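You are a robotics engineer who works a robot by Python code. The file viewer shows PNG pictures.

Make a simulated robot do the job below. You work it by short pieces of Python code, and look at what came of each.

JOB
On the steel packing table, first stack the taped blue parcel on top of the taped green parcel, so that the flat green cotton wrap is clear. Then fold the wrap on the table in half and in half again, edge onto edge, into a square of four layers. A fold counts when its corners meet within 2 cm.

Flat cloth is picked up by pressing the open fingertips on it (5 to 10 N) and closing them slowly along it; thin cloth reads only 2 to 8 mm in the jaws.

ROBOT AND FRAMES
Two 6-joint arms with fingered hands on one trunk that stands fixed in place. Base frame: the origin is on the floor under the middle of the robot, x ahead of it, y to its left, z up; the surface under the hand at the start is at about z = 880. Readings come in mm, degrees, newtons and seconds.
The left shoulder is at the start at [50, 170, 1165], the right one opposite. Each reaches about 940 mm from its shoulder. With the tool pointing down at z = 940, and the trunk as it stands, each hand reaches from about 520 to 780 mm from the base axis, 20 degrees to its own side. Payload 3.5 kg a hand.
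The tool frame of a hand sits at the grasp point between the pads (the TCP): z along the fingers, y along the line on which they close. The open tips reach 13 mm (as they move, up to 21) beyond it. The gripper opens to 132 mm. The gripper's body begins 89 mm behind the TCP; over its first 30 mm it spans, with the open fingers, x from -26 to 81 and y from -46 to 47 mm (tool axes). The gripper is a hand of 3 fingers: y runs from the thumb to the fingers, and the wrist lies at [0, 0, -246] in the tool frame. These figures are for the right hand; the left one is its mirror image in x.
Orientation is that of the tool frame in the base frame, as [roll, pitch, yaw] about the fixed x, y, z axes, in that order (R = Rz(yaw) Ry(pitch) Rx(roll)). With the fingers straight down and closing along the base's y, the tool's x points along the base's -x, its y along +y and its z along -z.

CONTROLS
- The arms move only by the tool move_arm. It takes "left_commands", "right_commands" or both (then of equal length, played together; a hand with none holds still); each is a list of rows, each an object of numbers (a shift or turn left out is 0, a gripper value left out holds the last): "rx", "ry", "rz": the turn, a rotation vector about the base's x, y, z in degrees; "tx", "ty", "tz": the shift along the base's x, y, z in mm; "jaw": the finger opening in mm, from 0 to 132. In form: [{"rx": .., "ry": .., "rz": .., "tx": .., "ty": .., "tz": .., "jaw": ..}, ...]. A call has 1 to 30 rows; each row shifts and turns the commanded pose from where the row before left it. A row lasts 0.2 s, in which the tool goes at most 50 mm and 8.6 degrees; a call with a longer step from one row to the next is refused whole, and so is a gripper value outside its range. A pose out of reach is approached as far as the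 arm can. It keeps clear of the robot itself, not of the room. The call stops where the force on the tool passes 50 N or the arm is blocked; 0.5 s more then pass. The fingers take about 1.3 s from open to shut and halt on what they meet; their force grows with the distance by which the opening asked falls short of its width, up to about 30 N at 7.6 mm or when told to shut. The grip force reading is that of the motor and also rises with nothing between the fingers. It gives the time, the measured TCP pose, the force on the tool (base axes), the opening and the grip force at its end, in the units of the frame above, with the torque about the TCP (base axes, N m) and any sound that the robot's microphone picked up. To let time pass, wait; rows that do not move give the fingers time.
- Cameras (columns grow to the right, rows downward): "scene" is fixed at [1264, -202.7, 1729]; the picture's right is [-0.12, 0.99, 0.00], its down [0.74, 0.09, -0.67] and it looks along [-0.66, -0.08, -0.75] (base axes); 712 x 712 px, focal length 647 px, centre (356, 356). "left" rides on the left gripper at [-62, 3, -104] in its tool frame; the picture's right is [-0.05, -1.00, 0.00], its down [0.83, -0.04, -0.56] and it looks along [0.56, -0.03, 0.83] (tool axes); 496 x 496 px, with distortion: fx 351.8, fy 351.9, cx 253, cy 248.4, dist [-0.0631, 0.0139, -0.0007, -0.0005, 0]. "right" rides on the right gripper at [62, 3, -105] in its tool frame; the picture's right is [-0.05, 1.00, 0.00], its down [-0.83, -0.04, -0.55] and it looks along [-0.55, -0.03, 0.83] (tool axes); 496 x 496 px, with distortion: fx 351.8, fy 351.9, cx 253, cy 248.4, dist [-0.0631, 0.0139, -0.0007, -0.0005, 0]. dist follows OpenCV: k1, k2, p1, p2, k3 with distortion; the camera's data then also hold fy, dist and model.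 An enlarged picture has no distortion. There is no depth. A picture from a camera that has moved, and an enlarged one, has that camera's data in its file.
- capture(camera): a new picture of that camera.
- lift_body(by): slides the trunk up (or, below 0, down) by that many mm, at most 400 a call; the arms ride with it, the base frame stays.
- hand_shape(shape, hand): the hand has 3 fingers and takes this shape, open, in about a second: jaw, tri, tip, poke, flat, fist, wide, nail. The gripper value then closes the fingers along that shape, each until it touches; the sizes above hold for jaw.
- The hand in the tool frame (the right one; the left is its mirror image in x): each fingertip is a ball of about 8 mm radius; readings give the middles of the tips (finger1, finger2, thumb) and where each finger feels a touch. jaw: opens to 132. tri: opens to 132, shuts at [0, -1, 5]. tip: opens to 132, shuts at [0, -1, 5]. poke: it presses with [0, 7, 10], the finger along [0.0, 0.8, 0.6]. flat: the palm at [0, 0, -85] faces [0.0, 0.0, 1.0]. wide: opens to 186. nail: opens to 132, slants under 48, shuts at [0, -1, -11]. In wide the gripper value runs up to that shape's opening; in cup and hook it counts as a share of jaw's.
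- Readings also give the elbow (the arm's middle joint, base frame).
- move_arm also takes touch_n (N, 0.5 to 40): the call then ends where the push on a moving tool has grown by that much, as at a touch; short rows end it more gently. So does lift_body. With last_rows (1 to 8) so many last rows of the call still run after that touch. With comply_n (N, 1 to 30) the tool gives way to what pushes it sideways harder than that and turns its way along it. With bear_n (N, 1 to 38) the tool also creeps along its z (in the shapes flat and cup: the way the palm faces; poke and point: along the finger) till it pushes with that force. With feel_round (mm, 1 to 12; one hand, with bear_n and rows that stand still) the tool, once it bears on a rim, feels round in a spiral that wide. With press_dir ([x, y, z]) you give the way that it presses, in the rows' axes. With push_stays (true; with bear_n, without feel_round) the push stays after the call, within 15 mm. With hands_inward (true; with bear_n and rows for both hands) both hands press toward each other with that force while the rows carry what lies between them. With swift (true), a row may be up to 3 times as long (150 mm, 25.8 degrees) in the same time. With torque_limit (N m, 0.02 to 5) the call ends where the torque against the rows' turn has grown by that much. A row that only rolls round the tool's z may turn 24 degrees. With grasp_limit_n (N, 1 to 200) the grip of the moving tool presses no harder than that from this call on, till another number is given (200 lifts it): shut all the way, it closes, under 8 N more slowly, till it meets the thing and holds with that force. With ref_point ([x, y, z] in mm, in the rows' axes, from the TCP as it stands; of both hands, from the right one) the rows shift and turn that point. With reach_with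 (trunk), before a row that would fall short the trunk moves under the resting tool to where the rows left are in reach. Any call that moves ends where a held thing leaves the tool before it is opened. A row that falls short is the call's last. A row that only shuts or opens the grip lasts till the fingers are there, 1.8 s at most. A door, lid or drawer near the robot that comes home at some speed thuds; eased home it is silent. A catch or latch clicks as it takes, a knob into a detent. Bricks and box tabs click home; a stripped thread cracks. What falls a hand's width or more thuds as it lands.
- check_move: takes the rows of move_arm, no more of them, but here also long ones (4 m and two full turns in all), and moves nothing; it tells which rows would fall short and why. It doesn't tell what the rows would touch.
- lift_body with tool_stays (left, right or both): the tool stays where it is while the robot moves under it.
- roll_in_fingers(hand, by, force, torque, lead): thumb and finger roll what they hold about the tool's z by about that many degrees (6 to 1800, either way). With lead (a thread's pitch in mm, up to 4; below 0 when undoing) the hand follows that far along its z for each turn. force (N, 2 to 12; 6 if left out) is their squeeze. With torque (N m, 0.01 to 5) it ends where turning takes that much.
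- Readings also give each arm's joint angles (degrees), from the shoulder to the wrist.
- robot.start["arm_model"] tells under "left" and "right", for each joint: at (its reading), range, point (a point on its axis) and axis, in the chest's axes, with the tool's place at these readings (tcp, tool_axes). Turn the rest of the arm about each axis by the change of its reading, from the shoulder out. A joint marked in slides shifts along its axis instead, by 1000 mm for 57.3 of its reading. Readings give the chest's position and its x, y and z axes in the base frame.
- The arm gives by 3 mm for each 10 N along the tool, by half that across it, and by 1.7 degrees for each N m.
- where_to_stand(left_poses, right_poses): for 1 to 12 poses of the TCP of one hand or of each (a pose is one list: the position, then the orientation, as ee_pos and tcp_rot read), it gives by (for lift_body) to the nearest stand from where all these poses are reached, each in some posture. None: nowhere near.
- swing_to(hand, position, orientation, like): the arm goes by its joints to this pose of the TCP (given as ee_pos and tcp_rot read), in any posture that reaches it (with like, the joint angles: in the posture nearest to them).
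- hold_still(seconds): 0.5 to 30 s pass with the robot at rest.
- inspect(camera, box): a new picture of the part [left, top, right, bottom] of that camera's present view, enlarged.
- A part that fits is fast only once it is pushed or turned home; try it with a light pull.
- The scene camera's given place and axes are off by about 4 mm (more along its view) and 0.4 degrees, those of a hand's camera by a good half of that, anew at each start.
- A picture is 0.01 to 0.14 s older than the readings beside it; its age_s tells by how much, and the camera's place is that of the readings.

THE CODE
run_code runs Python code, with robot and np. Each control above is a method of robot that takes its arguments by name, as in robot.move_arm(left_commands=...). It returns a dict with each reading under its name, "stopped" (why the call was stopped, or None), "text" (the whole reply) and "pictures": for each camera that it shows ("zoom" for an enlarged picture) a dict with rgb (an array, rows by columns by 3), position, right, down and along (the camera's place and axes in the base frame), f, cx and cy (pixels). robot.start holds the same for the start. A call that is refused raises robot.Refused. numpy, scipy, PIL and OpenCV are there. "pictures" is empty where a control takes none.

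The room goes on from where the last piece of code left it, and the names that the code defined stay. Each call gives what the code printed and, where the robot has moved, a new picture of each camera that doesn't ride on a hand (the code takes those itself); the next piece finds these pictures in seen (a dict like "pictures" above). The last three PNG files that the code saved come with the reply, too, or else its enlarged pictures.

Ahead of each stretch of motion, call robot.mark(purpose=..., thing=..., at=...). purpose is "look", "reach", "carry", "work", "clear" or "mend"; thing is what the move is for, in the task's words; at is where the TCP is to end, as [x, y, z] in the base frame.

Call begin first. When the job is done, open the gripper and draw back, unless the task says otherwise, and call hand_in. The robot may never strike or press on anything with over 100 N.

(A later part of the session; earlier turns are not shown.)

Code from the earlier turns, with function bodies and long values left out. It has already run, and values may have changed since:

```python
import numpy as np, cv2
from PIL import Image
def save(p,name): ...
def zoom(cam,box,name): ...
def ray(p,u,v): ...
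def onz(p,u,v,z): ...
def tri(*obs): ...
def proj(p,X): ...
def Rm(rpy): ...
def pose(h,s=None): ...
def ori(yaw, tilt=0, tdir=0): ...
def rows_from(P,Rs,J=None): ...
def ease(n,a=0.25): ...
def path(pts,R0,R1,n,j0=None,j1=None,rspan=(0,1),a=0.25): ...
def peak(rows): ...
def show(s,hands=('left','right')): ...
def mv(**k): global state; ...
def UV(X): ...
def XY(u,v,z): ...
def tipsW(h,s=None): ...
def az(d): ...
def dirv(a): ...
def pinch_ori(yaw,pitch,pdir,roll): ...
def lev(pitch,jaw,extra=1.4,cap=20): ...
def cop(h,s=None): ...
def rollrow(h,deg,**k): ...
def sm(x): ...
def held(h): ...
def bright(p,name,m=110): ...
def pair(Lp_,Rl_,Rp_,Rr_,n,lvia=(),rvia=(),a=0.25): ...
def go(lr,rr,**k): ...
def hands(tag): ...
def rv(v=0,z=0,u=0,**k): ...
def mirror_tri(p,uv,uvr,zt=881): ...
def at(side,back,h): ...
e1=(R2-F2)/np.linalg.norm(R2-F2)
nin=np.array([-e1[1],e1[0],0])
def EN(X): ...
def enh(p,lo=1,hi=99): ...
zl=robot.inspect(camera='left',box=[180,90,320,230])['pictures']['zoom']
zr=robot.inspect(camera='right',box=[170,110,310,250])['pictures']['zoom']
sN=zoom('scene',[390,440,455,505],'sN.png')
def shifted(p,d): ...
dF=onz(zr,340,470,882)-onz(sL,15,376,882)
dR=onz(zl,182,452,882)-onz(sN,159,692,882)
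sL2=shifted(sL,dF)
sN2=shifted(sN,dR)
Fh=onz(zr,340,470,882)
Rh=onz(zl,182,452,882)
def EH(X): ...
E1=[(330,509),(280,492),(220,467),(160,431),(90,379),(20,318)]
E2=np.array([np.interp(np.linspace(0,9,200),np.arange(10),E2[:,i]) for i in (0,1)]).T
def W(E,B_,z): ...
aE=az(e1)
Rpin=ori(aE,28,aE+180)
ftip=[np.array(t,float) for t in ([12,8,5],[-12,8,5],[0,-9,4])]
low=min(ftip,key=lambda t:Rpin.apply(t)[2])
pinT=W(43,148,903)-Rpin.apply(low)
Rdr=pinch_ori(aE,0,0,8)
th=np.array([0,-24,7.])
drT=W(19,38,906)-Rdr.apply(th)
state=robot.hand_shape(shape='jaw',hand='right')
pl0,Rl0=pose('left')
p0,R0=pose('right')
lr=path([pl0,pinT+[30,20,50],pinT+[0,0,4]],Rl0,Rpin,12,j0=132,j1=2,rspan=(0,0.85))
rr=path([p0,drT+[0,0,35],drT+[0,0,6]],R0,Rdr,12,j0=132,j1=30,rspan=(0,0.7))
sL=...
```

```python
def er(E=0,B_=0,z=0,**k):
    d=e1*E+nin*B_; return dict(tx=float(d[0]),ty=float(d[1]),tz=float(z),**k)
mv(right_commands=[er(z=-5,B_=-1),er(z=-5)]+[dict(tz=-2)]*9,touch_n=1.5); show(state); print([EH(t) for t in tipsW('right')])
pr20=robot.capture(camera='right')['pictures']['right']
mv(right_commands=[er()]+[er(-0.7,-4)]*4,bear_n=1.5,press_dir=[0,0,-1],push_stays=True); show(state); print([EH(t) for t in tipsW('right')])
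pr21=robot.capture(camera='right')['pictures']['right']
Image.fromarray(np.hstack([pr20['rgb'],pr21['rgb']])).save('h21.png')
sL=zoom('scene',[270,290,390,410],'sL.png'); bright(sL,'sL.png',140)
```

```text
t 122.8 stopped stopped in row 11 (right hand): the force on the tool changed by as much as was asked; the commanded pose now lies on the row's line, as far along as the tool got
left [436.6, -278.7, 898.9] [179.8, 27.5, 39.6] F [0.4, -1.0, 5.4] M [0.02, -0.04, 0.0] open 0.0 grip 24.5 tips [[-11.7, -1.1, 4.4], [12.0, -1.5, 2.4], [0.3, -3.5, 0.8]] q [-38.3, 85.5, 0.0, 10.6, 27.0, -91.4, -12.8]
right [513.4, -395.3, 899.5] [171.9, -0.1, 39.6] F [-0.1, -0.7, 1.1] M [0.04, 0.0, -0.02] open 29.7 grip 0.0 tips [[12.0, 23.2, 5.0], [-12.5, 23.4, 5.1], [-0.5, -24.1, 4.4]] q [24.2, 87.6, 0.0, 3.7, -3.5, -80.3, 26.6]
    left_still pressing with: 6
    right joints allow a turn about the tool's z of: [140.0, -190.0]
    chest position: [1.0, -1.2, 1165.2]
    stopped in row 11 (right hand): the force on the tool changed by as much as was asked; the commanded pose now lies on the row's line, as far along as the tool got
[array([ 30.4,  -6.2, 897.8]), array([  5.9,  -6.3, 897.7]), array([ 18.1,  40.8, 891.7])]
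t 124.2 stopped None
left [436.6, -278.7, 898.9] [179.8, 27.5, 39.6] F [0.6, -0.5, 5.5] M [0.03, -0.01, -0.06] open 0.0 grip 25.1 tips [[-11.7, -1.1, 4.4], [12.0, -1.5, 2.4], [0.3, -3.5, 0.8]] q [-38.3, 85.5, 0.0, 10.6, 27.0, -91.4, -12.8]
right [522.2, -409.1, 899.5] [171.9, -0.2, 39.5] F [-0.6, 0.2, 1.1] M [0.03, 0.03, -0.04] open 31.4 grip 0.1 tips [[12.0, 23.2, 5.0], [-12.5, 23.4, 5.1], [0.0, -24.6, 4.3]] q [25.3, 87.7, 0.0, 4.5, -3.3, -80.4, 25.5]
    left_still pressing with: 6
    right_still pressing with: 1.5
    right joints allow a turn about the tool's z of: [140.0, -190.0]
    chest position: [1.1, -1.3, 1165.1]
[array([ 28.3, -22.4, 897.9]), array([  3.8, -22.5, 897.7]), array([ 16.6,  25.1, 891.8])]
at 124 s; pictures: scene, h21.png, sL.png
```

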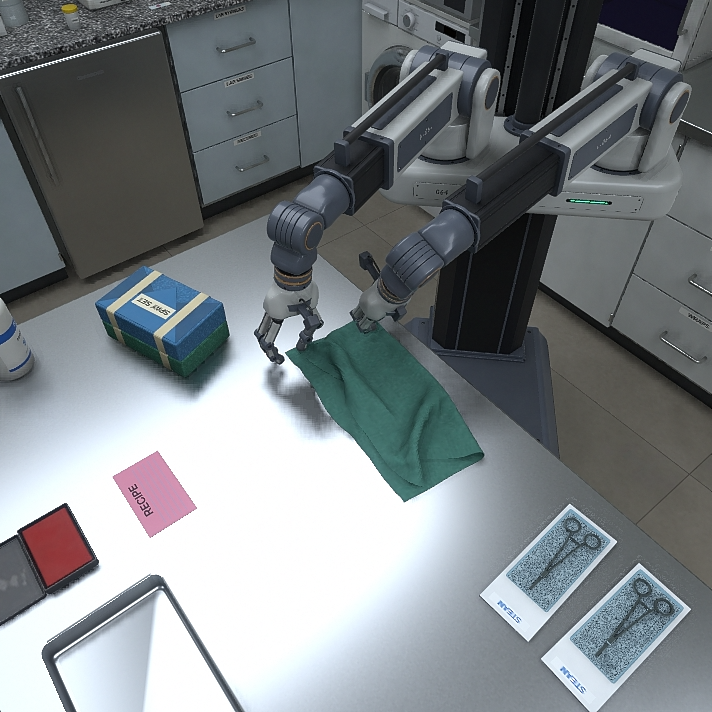

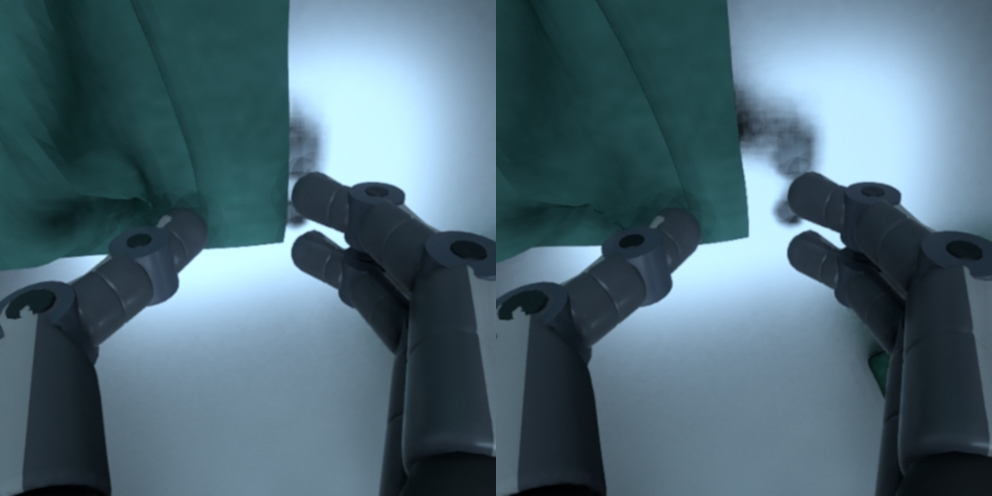

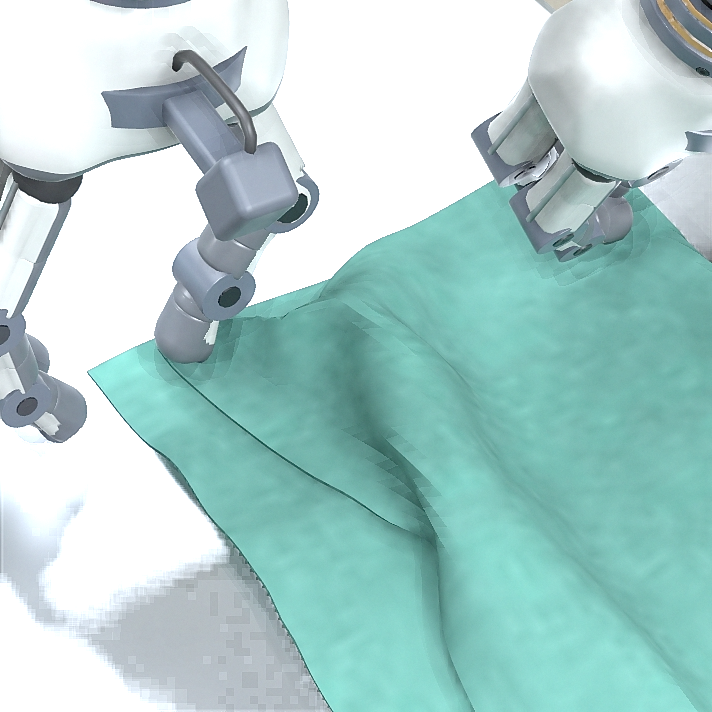

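```python
mv(right_commands=[er(-0.9,-4.3)]*4,bear_n=1.5,press_dir=[0,0,-1])
pr20=robot.capture(camera='right')['pictures']['right']
mv(right_commands=[er(z=5),er(z=12),er(z=10)]); show(state)
pr21=robot.capture(camera='right')['pictures']['right']
Image.fromarray(np.hstack([pr20['rgb'],pr21['rgb']])).save('h21.png')
sL=zoom('scene',[270,290,390,410],'sL.png'); bright(sL,'sL.png',140)
za=zoom('scene',[260,290,500,530],'za.png'); bright(za,'za.png',140)
```

```text
t 126.5 stopped None
left [436.6, -278.8, 898.9] [179.8, 27.5, 39.6] F [0.8, -1.1, 5.8] M [0.04, -0.01, -0.02] open 0.0 grip 25.1 tips [[-11.7, -1.1, 4.4], [12.0, -1.5, 2.4], [0.3, -3.5, 0.8]] q [-38.3, 85.5, 0.0, 10.6, 27.0, -91.4, -12.8]
right [531.4, -424.8, 925.9] [171.9, -0.1, 39.6] F [-0.5, 0.7, -0.5] M [-0.01, 0.01, -0.02] open 30.7 grip 0.0 tips [[12.0, 23.2, 5.0], [-12.5, 23.4, 5.1], [0.6, -23.8, 4.2]] q [26.4, 90.6, 0.0, 5.2, -3.2, -83.2, 24.2]
    left_still pressing with: 6
    right joints allow a turn about the tool's z of: [140.0, -190.0]
    chest position: [1.1, -1.3, 1165.2]
at 127 s; pictures: scene, h21.png, sL.png, za.png
```

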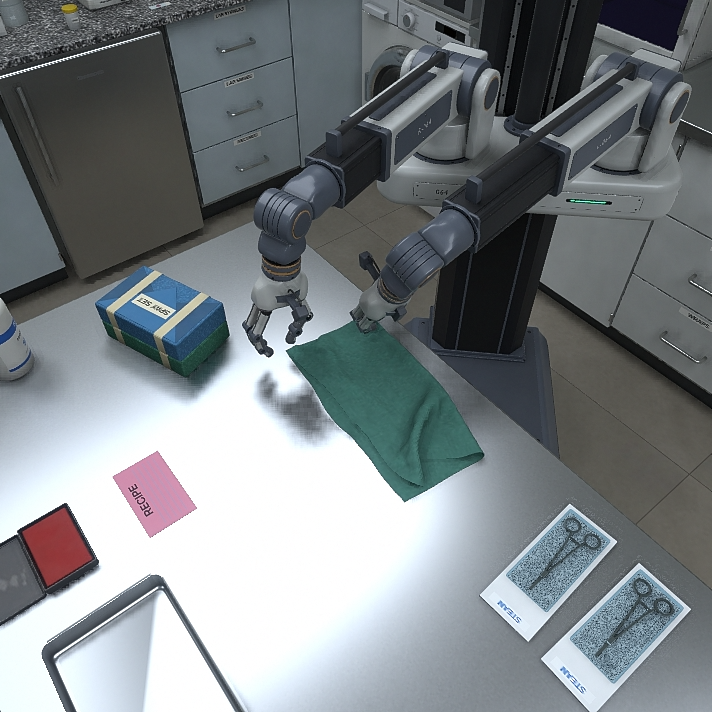

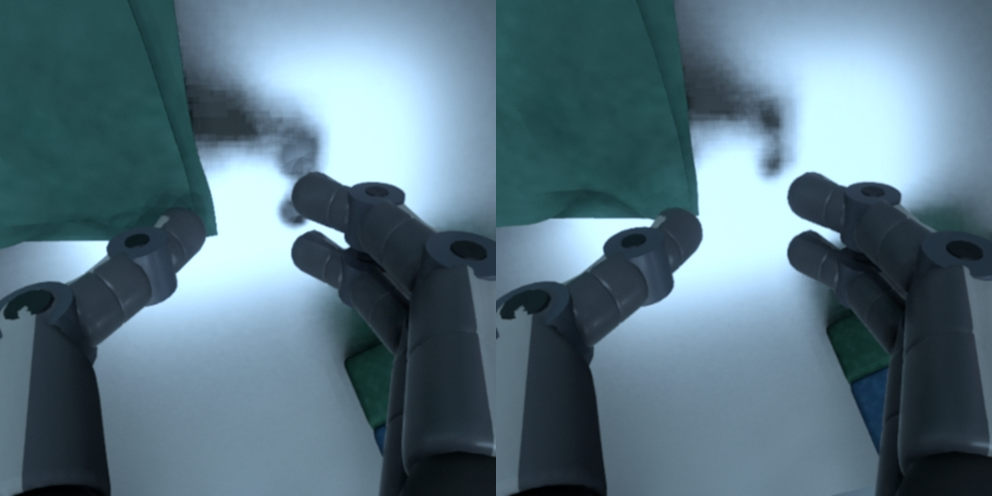

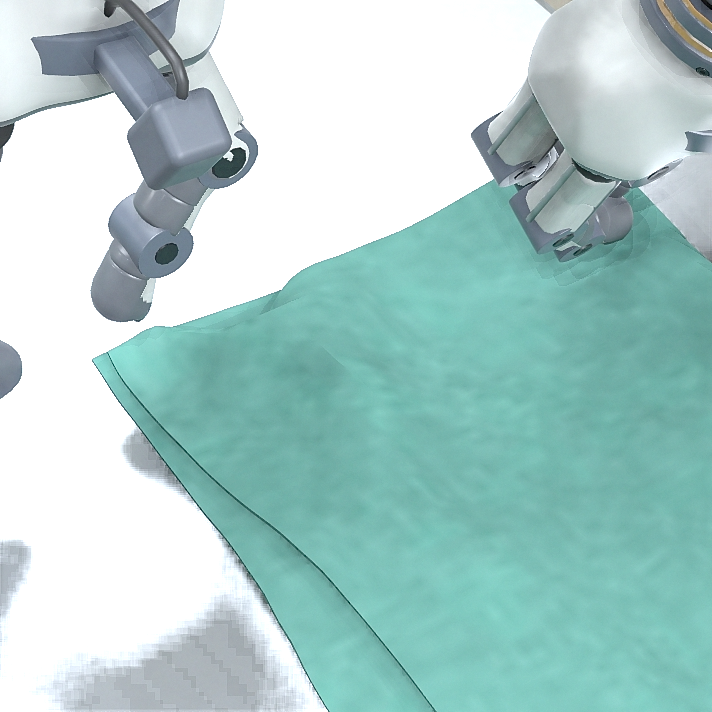

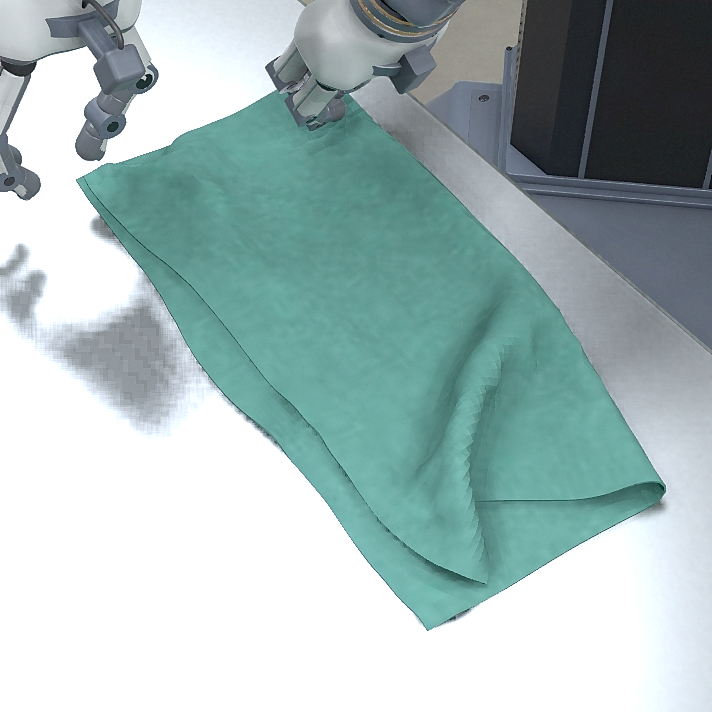

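```python
za2=shifted(za,dR)
for k,uv,z_ in [('R',(428,630),882),('N',(487,583),886),('cR',(665,489),887),('side under ridge',(475,501),886),('side',(560,500),886),('side',(600,494),889),('ridge',(490,400),895),('ridge',(515,340),890),('crease',(555,305),887),('crease',(600,385),887),('crease',(480,220),887),('top edge',(380,520),885),('top edge',(320,432),885),('bot edge',(325,500),882),('top edge',(190,283),885),('bot edge',(185,335),882)]: print(k,EH(onz(za2,*uv,z_)))
Rw=ori(100,27,-80); low=np.array([12,-1.5,2.4])
Pw=W(314,111,905)-Rw.apply(low)
Rp2=pinch_ori(aE,12,aE,9); th=np.array([0,-24,4.3]); Pp=W(252,40,905)-Rp2.apply(th)
pl0,Rl0=pose('left'); p0,R0=pose('right')
lr=path([pl0,pl0+[8,8,25],W(180,150,950),Pw+[-5,0,25],Pw],Rl0,Rw,13,rspan=(0.05,0.9)); rr=path([p0,W(130,0,940),Pp+[0,0,15],Pp],R0,Rp2,13); print(peak(lr),peak(rr))
print(robot.check_move(left_commands=lr+[dict(tz=-14),er(35,40)],right_commands=rr+[dict(tz=-14),er()])['text'])
```

```text
R [358.7   2.3 882. ]
N [355.3  40.8 886. ]
cR [361.9 151.  887. ]
side under ridge [313.5  64.8 886. ]
side [337.  101.8 886. ]
side [346.8 119.9 889. ]
ridge [271.6 105.4 895. ]
ridge [244.2 143.9 890. ]
crease [235.2 179.4 887. ]
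crease [291.9 165.3 887. ]
crease [161.7 182.4 887. ]
top edge [295.6  17.6 885. ]
top edge [233.5  22.2 885. ]
bot edge [268.6   1.8 882. ]
top edge [108.4  17.4 885. ]
bot edge [136.6  -3.1 882. ]
(np.float64(37.1), np.float64(6.7)) (np.float64(31.3), np.float64(1.1))
every row is in reach
left fingertips at the last pose, as now bent (base frame): [[687.0, -102.0, 898.0], [683.0, -81.0, 888.0], [682.0, -91.0, 895.0]]
right fingertips at the last pose, as now bent (base frame): [[716.0, -258.0, 900.0], [698.0, -273.0, 895.0], [678.0, -229.0, 891.0]]
at 127 s; pictures: scene
```

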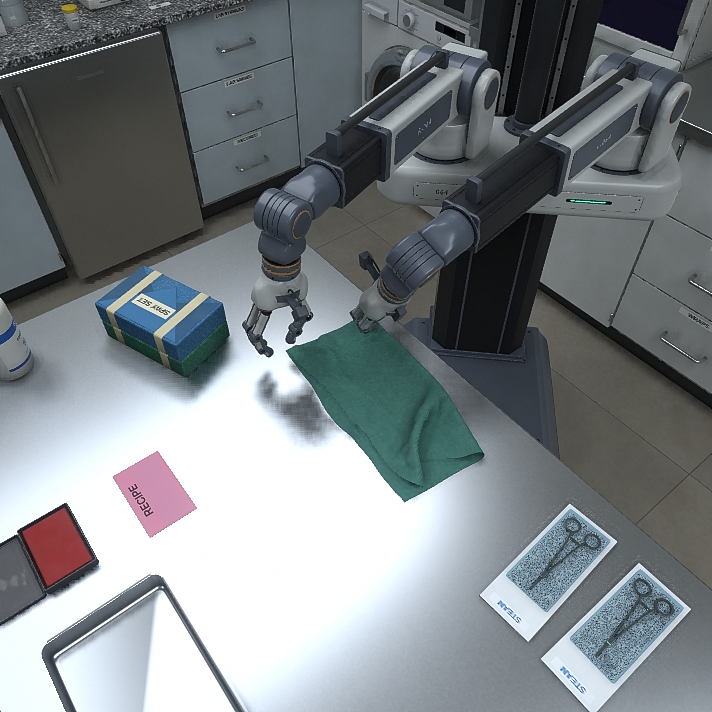

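```python
Pw=W(321,102,905)-Rw.apply(low); Pp=W(263,36,903)-Rp2.apply(th)
robot.mark(purpose='mend',thing='green cotton wrap: stroke out the pleat at the other end',at=(W(347,143,892)-Rw.apply(low)).round().tolist())
lr=path([pl0,pl0+[8,8,25],W(180,150,950),Pw+[-5,0,25],Pw],Rl0,Rw,13,rspan=(0.05,0.9)); rr=path([p0,W(130,0,940),Pp+[0,0,15],Pp],R0,Rp2,13)
if go(lr,rr):
    mv(right_commands=[dict(tz=-3)]*7,touch_n=3)
    mv(right_commands=[dict()]*3,bear_n=6,press_dir=[0,0,-1],push_stays=True)
    mv(left_commands=[dict(tz=-4),dict(tz=-3)]+[dict(tz=-2)]*7,touch_n=1.5); show(state)
    print([EH(t) for t in tipsW('left')],[EH(t) for t in tipsW('right')])
    pl22,pr22=hands('h22')
    za=zoom('scene',[350,370,510,530],'za.png'); bright(za,'za.png',140)
```

```text
t 133.8 stopped stopped in row 6 (left hand): the force on the tool changed by as much as was asked; the commanded pose now lies on the row's line, as far along as the tool got
left [694.9, -145.1, 898.1] [-179.9, 27.1, 99.9] F [-0.1, 0.6, 1.0] M [0.02, 0.01, 0.02] open 0.0 grip 25.3 tips [[-11.7, -1.1, 4.4], [12.0, -1.5, 2.4], [0.3, -3.5, 0.8]] q [-18.0, 86.0, 0.0, 13.7, 24.9, -74.0, 23.5]
right [703.3, -244.0, 899.8] [171.4, -12.1, 39.8] F [-0.4, -2.2, 7.2] M [0.12, 0.09, 0.04] open 28.8 grip 0.0 tips [[12.0, 23.2, 5.0], [-12.5, 23.4, 5.1], [-0.3, -25.0, 4.9]] q [7.5, 87.4, 0.0, 10.0, 3.0, -72.9, 43.1]
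    right_still pressing with: 6
    right_touch: [-, -, [-5.6, -27.7, 14.4]]
    left joints allow a turn about the tool's z of: [190.0, -140.0]
    chest position: [0.2, 0.6, 1164.1]
    stopped in row 6 (left hand): the force on the tool changed by as much as was asked; the commanded pose now lies on the row's line, as far along as the tool got
[array([310.9,  83.5, 899.5]), array([321.5, 102.8, 890.5]), array([315. ,  95.4, 897.3])] [array([273.3, -11.4, 900.9]), array([249.3, -11.6, 895.7]), array([262.7,  36.3, 891.3])]
at 134 s; pictures: scene, h22.png, za.png
```

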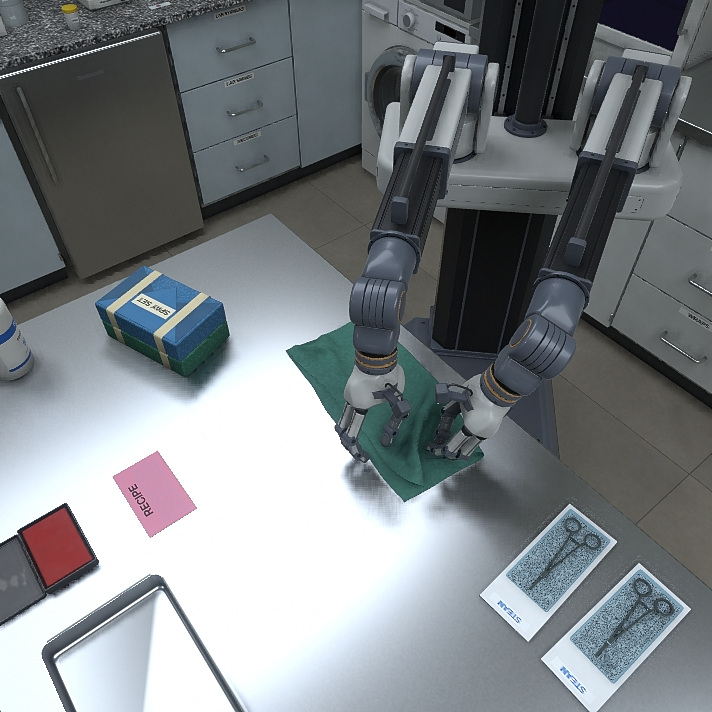

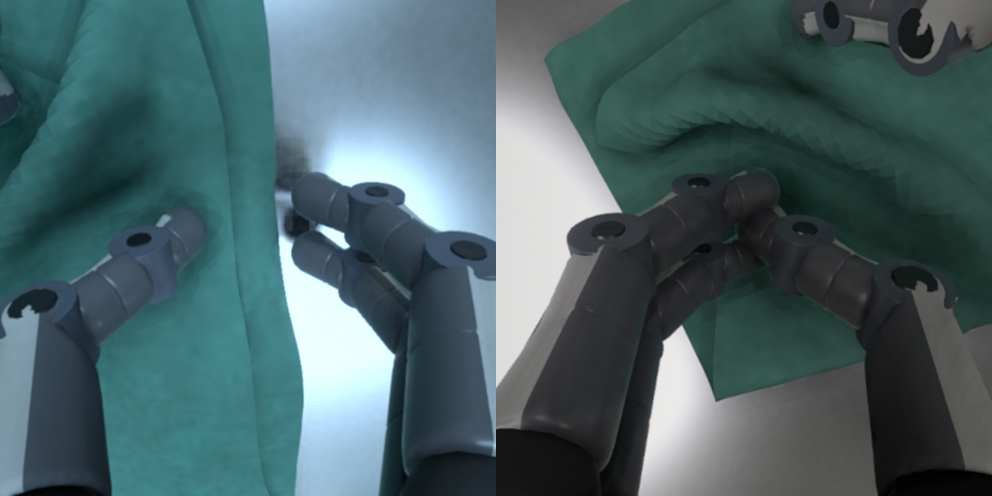

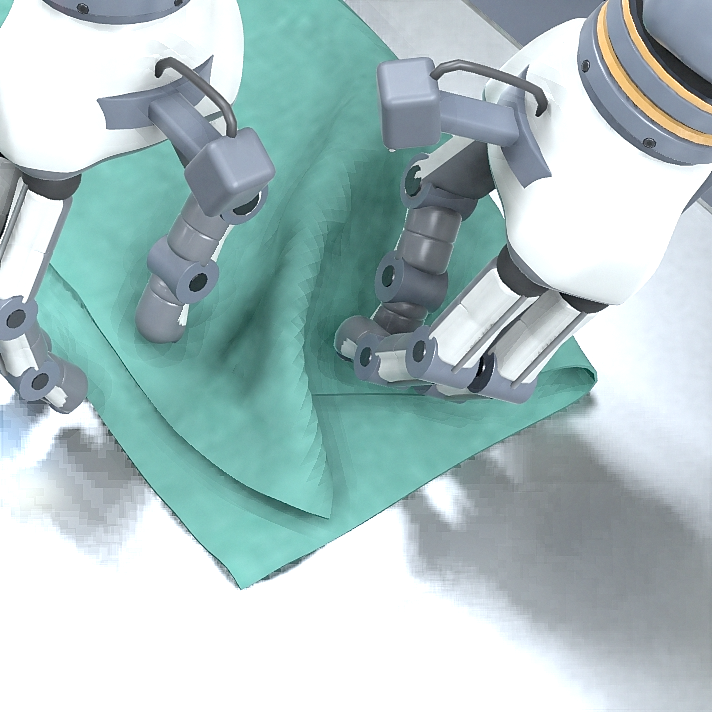

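```python
mv(left_commands=[er(2,2.5)]+[er(3.3,4.1)]*4,bear_n=1.5,press_dir=[0,0,-1],push_stays=True); show(state)
print([EH(t) for t in tipsW('left')])
pl22,pr22=hands('h22')
za=zoom('scene',[350,370,510,530],'za.png'); bright(za,'za.png',140)
```

```text
t 135.3 stopped None
left [694.6, -120.3, 898.5] [-179.9, 27.3, 100.0] F [0.2, -0.5, 1.6] M [-0.01, -0.02, 0.0] open 0.0 grip 24.6 tips [[-11.7, -1.1, 4.4], [12.0, -1.5, 2.4], [0.3, -3.5, 0.8]] q [-15.9, 85.9, 0.0, 13.3, 25.3, -74.8, 21.5]
right [703.0, -243.6, 899.7] [171.2, -12.1, 39.7] F [0.5, -0.5, 4.4] M [0.08, 0.06, 0.0] open 29.8 grip 0.1 tips [[12.0, 23.2, 5.0], [-12.5, 23.4, 5.1], [0.3, -23.2, 3.3]] q [7.5, 87.4, 0.0, 10.0, 3.0, -72.8, 43.2]
    left_still pressing with: 1.5
    right_still pressing with: 6
    right_touch: [-, -, [-5.3, -27.0, 13.5]]
    left joints allow a turn about the tool's z of: [190.0, -150.0]
    chest position: [0.5, 0.5, 1164.1]
[array([326.6, 102.7, 900. ]), array([337.1, 122. , 890.9]), array([330.6, 114.6, 897.7])]
at 135 s; pictures: scene, h22.png, za.png
```

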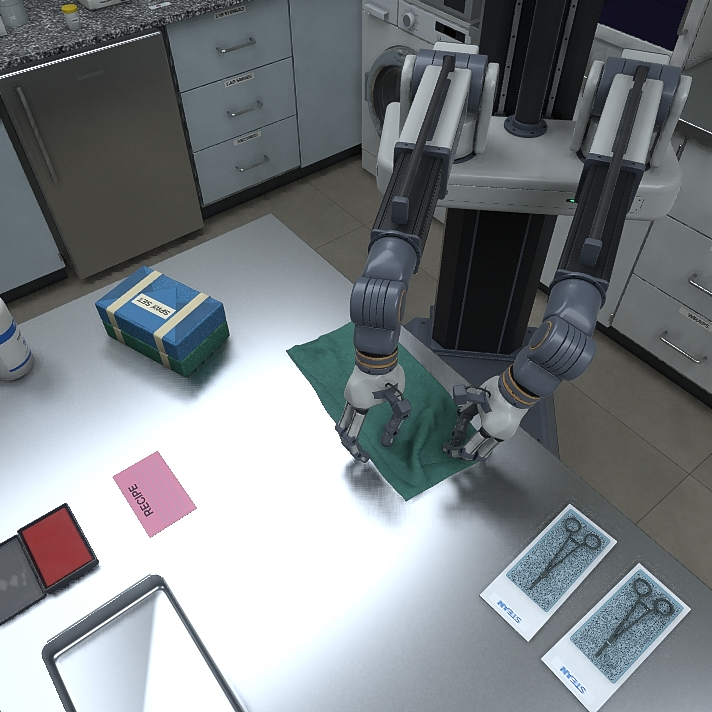

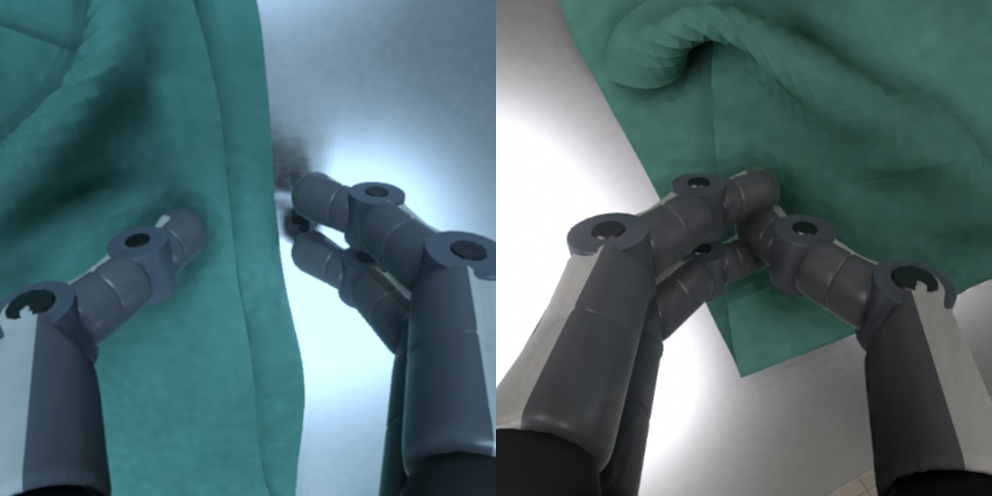

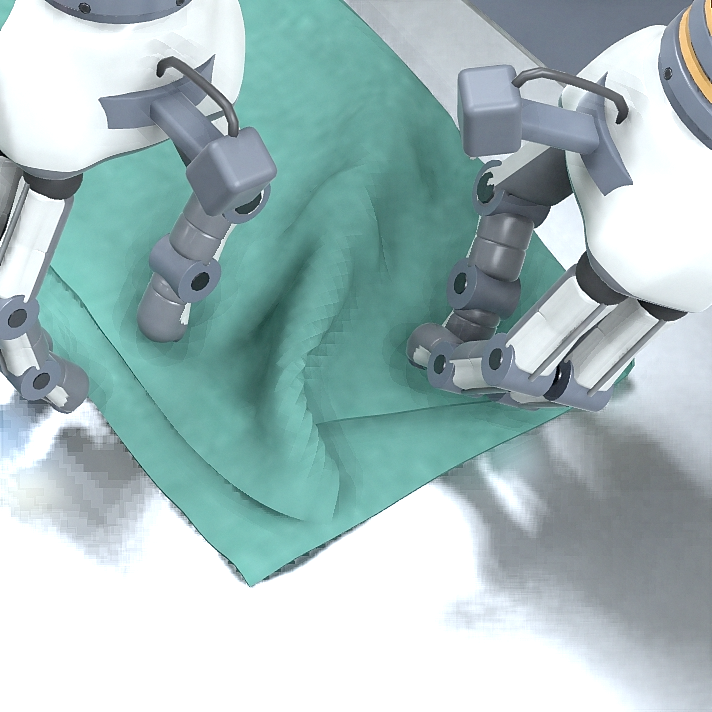

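```python
za2=shifted(za,dR)
Rn=EH(onz(za2,251,587,882)); cRn=EH(onz(pl22,245,376,887)); print(Rn,cRn,np.linalg.norm((cRn-Rn)[:2]))
for uv in [(400,413),(480,403)]: print('top side',EH(onz(za2,*uv,886)))
for uv in [(400,497),(480,457),(560,413)]: print('bottom side',EH(onz(za2,*uv,882)))
mv(left_commands=[er(3.2,5.2)]*4+[er(1.2,2.5)],bear_n=1.5,press_dir=[0,0,-1],push_stays=True); show(state)
print([EH(t) for t in tipsW('left')])
pl22,pr22=hands('h22')
za=zoom('scene',[350,370,510,530],'za.png'); bright(za,'za.png',140)
```

```text
[359.8   5.3 882. ] [364.6 164.9 887. ] 159.66645862777182
top side [335.6  85.7 886. ]
top side [347.4 111.2 886. ]
bottom side [359.9  67.2 882. ]
bottom side [362.5  99.6 882. ]
bottom side [363.9 133.7 882. ]
t 136.8 stopped None
left [690.6, -93.2, 900.0] [-180.0, 27.3, 99.9] F [-0.3, -0.4, 3.2] M [0.02, -0.01, 0.0] open 0.0 grip 25.3 tips [[-11.7, -1.1, 4.4], [12.0, -1.5, 2.4], [0.3, -3.5, 0.8]] q [-13.8, 85.8, 0.0, 12.6, 25.7, -75.6, 19.4]
right [702.1, -242.7, 899.8] [171.5, -12.2, 39.8] F [-0.7, 0.1, 7.9] M [0.16, 0.11, 0.0] open 30.0 grip 0.2 tips [[12.0, 23.2, 5.0], [-12.5, 23.4, 5.1], [0.7, -24.7, 5.1]] q [7.5, 87.4, 0.0, 10.0, 3.1, -72.9, 43.1]
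    left_still pressing with: 1.5
    right_still pressing with: 6
    right_touch: [-, -, [-4.4, -28.3, 14.6]]
    left joints allow a turn about the tool's z of: [190.0, -150.0]
    chest position: [0.2, 0.7, 1164.1]
[array([340.8, 126.1, 901.5]), array([351.4, 145.4, 892.4]), array([344.9, 138. , 899.2])]
at 137 s; pictures: scene, h22.png, za.png
```

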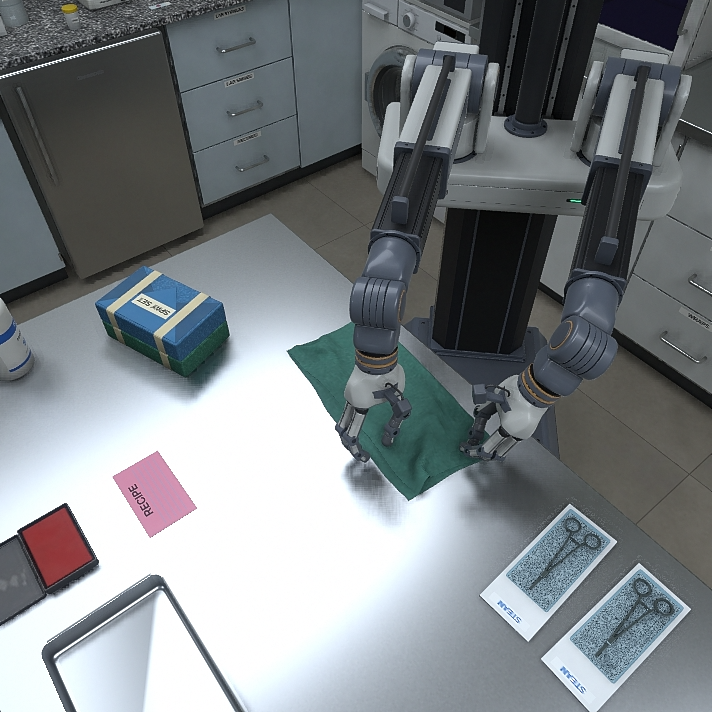

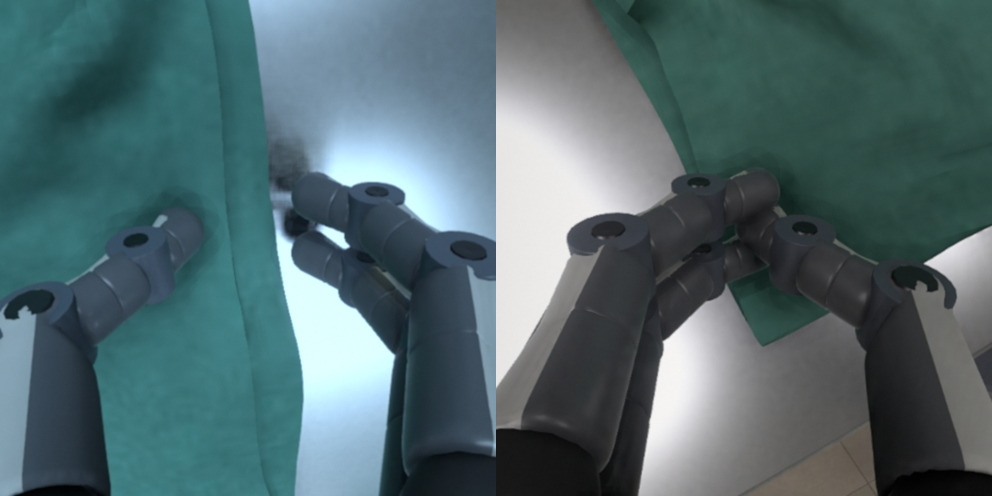

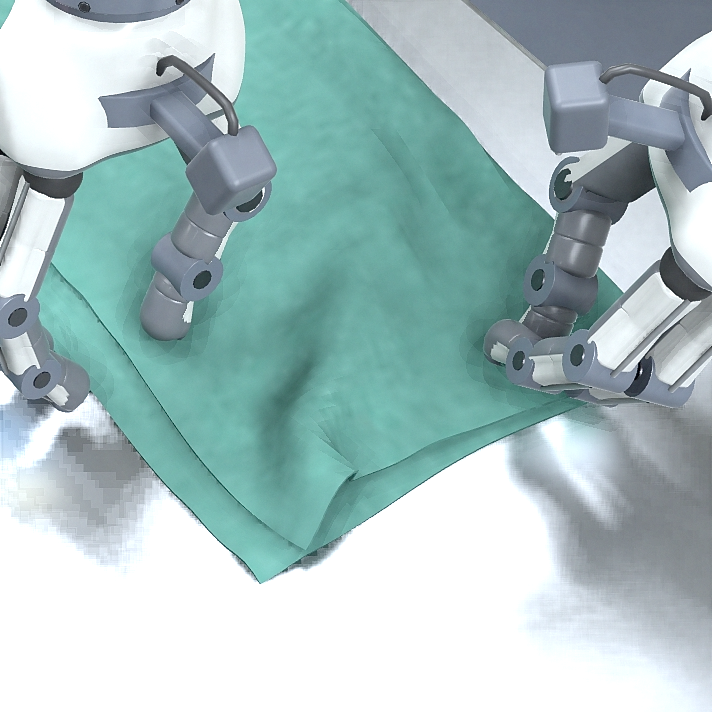

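```python
za2=shifted(za,dR)
Rn=EH(onz(za2,260,582,882)); cRn=EH(onz(pl22,267,345,887)); Nn=EH(onz(za2,304,549,885)); print(Rn,cRn,np.linalg.norm((cRn-Rn)[:2]),Nn)
for uv in [(355,479),(430,445),(545,401)]: print('top side',EH(onz(za2,*uv,886)))
for uv in [(400,497),(480,445),(560,410)]: print('bottom side',EH(onz(za2,*uv,882)))
for uv in [(265,524),(215,478),(150,390)]: print('top edge',EH(onz(za2,*uv,885)))
for uv in [(220,541),(160,477)]: print('bottom edge',EH(onz(za2,*uv,882)))
for uv in [(470,135),(555,222),(620,293)]: print('crease',EH(onz(za2,*uv,887)))
```

```text
[359.9   8.9 882. ] [364.3 179.7 887. ] 170.87766868332054 [359.3  27.1 885. ]
top side [347.8  57.  886. ]
top side [351.2  86.4 886. ]
top side [359.  130.4 886. ]
bottom side [359.9  67.2 882. ]
bottom side [358.8 102.6 882. ]
bottom side [363.  134.5 882. ]
top edge [344.7  21.9 885. ]
top edge [321.3  18.2 885. ]
top edge [280.7  19.8 885. ]
bottom edge [340.4   6.8 882. ]
bottom edge [309.4   4.1 882. ]
crease [255.3 181.3 887. ]
crease [303.  181.9 887. ]
crease [339.4 181.  887. ]
at 137 s; pictures: none, as the robot has not moved
```

```python
Pn=W(345,36,901)-Rp2.apply(th)
robot.mark(purpose='mend',thing='green cotton wrap: smooth the second top corner onto the lower one',at=(W(345,18,892)-Rp2.apply(th)).round().tolist())
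p0,R0=pose('right')
rr=path([p0,p0+[2,2,14],(p0+Pn)/2+[0,0,20],Pn+[-2,-2,8],Pn],R0,Rp2,6)
c=robot.check_move(right_commands=rr+[dict(tz=-10),er(0,-20)]); print(c['text'])
if 'every row is in reach' in c['text']:
    mv(left_commands=[dict()]*3,bear_n=6,press_dir=[0,0,-1],push_stays=True)
    mv(right_commands=rr)
    mv(right_commands=[dict(tz=-3)]+[dict(tz=-2)]*7,touch_n=1.5); print(EH(tipsW('right')[2]))
    pr20=robot.capture(camera='right')['pictures']['right']
    mv(right_commands=[er(0,-2)]+[er(0,-4.2)]*4,bear_n=1.5,press_dir=[0,0,-1],push_stays=True); show(state); print(EH(tipsW('right')[2]))
    pr21=robot.capture(camera='right')['pictures']['right']
    Image.fromarray(np.hstack([pr20['rgb'],pr21['rgb']])).save('h21.png')
    za=zoom('scene',[350,380,510,540],'za.png'); bright(za,'za.png',140)
```

```text
every row is in reach
right fingertips at the last pose, as now bent (base frame): [[804.0, -218.0, 897.0], [786.0, -233.0, 892.0], [766.0, -188.0, 887.0]]
[344.6  34.7 892.1]
t 142.5 stopped None
left [692.0, -92.8, 897.9] [-180.0, 27.3, 99.9] F [0.8, -0.9, 7.3] M [0.05, -0.01, -0.01] open 0.0 grip 24.7 tips [[-11.7, -1.1, 4.4], [11.5, -2.1, 2.7], [0.3, -3.5, 0.8]] q [-13.8, 85.8, 0.0, 12.7, 25.7, -75.6, 19.5]
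right [778.8, -206.7, 899.6] [170.8, -11.9, 39.8] F [-0.1, 0.0, 1.3] M [0.01, 0.04, -0.01] open 30.8 grip 0.0 tips [[12.0, 23.2, 5.0], [-12.5, 23.4, 5.1], [0.0, -23.4, 4.5]] q [3.3, 87.7, 0.0, 14.0, 1.4, -72.7, 47.7]
    left_still pressing with: 6
    right_still pressing with: 1.5
    right joints allow a turn about the tool's z of: [120.0, -220.0]
    chest position: [0.6, 0.6, 1164.1]
[344.8  15.1 891.6]
at 143 s; pictures: scene, h21.png, za.png
```

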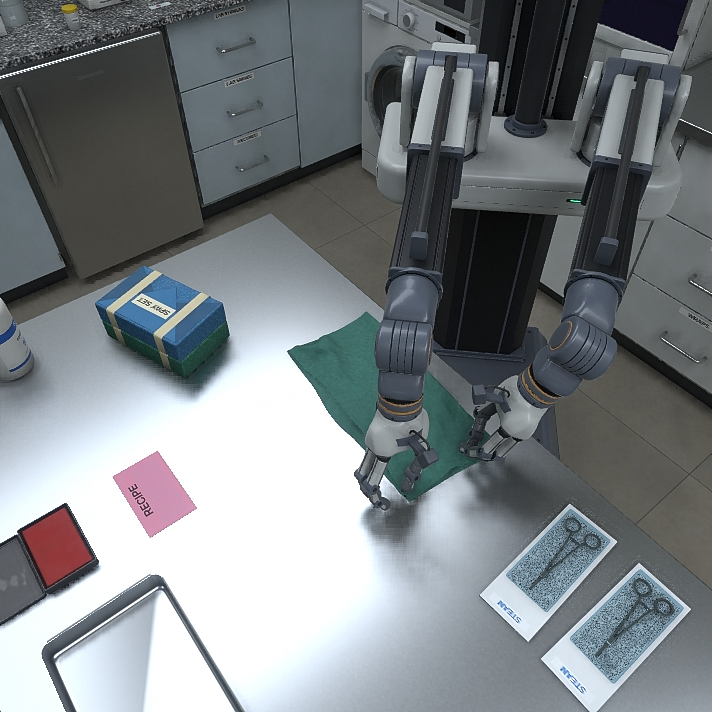

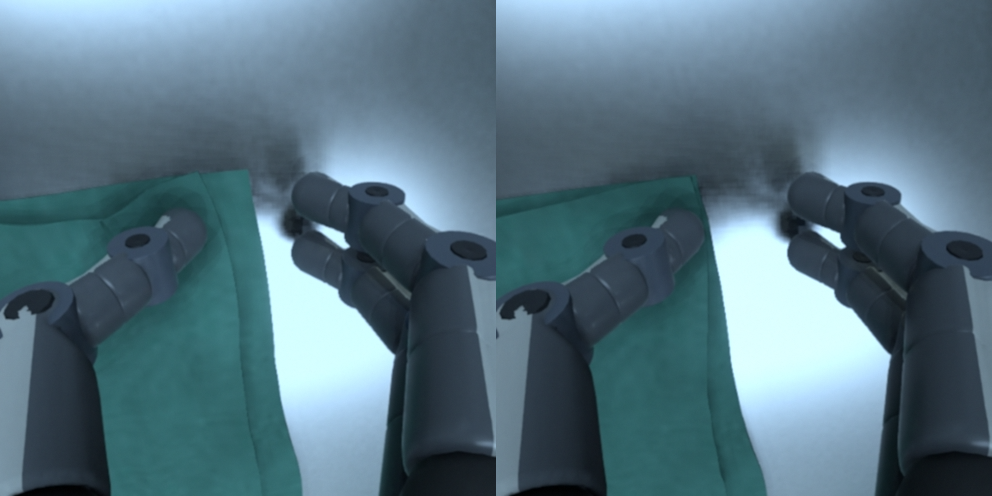

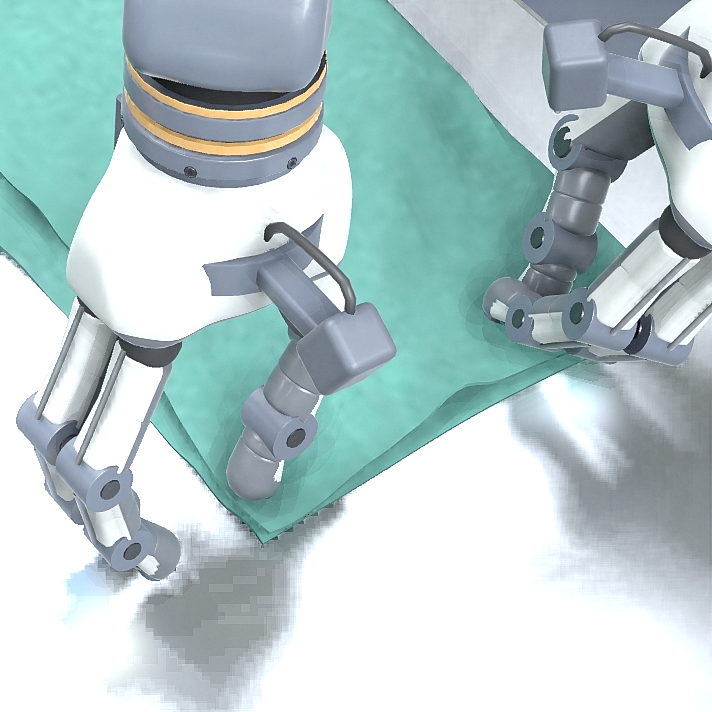

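```python
JO=56
def levn(pitch,j,cap=26): return np.degrees(np.arcsin((11.5*np.sin(np.radians(abs(pitch)))+0.3)/max(j+20,cap)))
def Rleft(pitch,j): return pinch_ori(aE+90,pitch,aE-90,levn(pitch,j))
def Rright(pitch,j): return pinch_ori(aE-90,pitch,aE+90,levn(pitch,j))
pl0,Rl0=pose('left'); p0,R0=pose('right')
for pL,pR in [(10,0),(14,0),(14,5),(18,0),(20,4)]:
    Tl=W(181,150,925)-Rleft(pL,JO).apply([0,0,10]); Tr=W(181,46,925)-Rright(pR,JO).apply([0,0,10])
    lr=path([pl0,pl0+[-2,-2,22],(pl0+Tl)/2+[0,0,25],Tl],Rl0,Rleft(pL,JO),14,j0=0,j1=JO,rspan=(0.12,0.95)); rr=path([p0,p0+[-2,-2,22],(p0+Tr)/2+[0,0,25],Tr],R0,Rright(pR,JO),14,j0=30,j1=JO,rspan=(0.08,1))
    wl=Tl+Rleft(pL,JO).apply([0,0,-246]); wr=Tr+Rright(pR,JO).apply([0,0,-246]); a=np.array([50,-170,1165.]); d=(wr-a)/np.linalg.norm(wr-a)
    print(pL,pR,peak(lr),peak(rr),'left wrist to right arm axis',np.linalg.norm(np.cross(wl-a,d)).round(),robot.check_move(left_commands=lr+[dict(tz=-42)],right_commands=rr+[dict(tz=-42)])['text'].split('\n')[0])
```

```text
10 0 (np.float64(20.4), np.float64(3.7)) (np.float64(20.6), np.float64(8.5)) left wrist to right arm axis 90.0 every row is in reach
14 0 (np.float64(20.4), np.float64(3.5)) (np.float64(20.6), np.float64(8.5)) left wrist to right arm axis 99.0 every row is in reach
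14 5 (np.float64(20.4), np.float64(3.5)) (np.float64(20.6), np.float64(8.6)) left wrist to right arm axis 108.0 every row is in reach
18 0 (np.float64(20.4), np.float64(3.4)) (np.float64(20.6), np.float64(8.5)) left wrist to right arm axis 108.0 every row is in reach
20 4 (np.float64(20.4), np.float64(3.4)) (np.float64(20.6), np.float64(8.6)) left wrist to right arm axis 120.0 every row is in reach
at 143 s; pictures: scene
```

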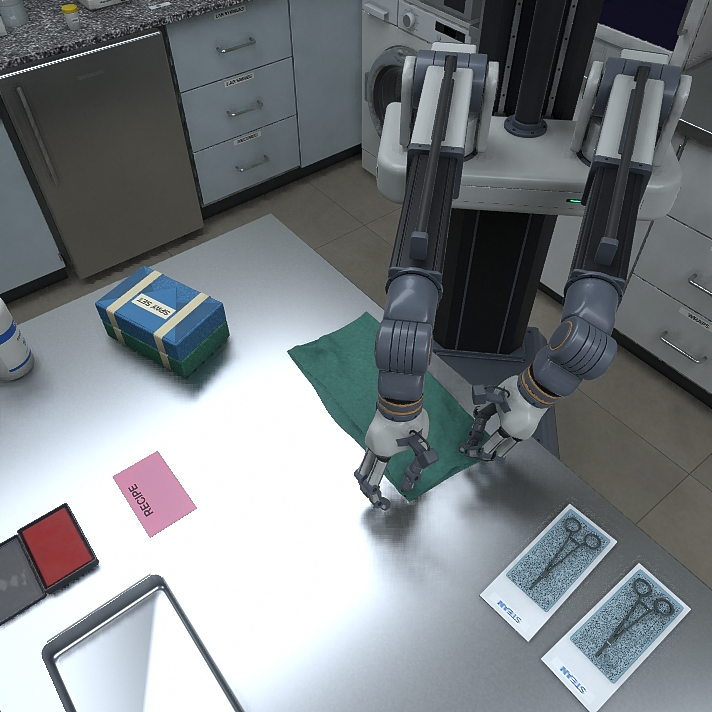

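```python
pL,pR=20,5; BL,BR=152,45
Tl=W(181,BL,922)-Rleft(pL,JO).apply([0,0,10]); Tr=W(181,BR,922)-Rright(pR,JO).apply([0,0,10])
robot.mark(purpose='reach',thing='green cotton wrap, its middle line for the second fold',at=W(181,BR,898).round().tolist())
lr=path([pl0,pl0+[-2,-2,22],(pl0+Tl)/2+[0,0,25],Tl],Rl0,Rleft(pL,JO),15,j0=0,j1=JO,rspan=(0.12,0.95)); rr=path([p0,p0+[-2,-2,22],(p0+Tr)/2+[0,0,25],Tr],R0,Rright(pR,JO),15,j0=30,j1=JO,rspan=(0.08,1)); print(peak(lr),peak(rr))
if go(lr,rr):
    show(state); print([EH(t) for t in tipsW('left')],[EH(t) for t in tipsW('right')])
    pl23,pr23=hands('h23')
    zF=zoom('scene',[275,295,395,415],'zF.png'); zR=zoom('scene',[385,395,505,515],'zR.png'); bright(zF,'zF.png',140); bright(zR,'zR.png',140)
```

```text
(np.float64(19.3), np.float64(3.1)) (np.float64(19.4), np.float64(8.0))
t 146.1 stopped None
left [549.4, -187.2, 928.2] [176.8, 20.1, 129.8] F [0.1, 0.6, 0.3] M [-0.03, 0.01, 0.0] open 55.1 grip 0.0 tips [[-11.8, 36.3, 4.8], [12.6, 36.4, 5.7], [1.1, -36.5, 3.7]] q [-34.8, 89.6, 0.0, 6.1, 2.3, -69.3, 74.6]
right [621.2, -270.0, 931.4] [178.5, 5.0, -50.4] F [0.1, 0.6, 0.0] M [-0.01, 0.01, 0.01] open 55.8 grip 0.0 tips [[11.8, 36.0, 4.9], [-11.8, 36.6, 5.3], [0.5, -35.6, 3.9]] q [10.8, 91.3, 0.0, 10.3, 2.0, -96.1, 129.5]
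    left joints allow a turn about the tool's z of: [240.0, -90.0]
    right joints allow a turn about the tool's z of: [40.0, -300.0]
    chest position: [0.8, 0.3, 1164.1]
[array([215.8, 142.4, 929.7]), array([216. , 165. , 920.4]), array([143.1, 153.5, 922.4])] [array([145.3,  33.6, 926.4]), array([144.8,  57.1, 928.1]), array([217. ,  44.7, 926.5])]
at 146 s; pictures: scene, h23.png, zF.png, zR.png
```

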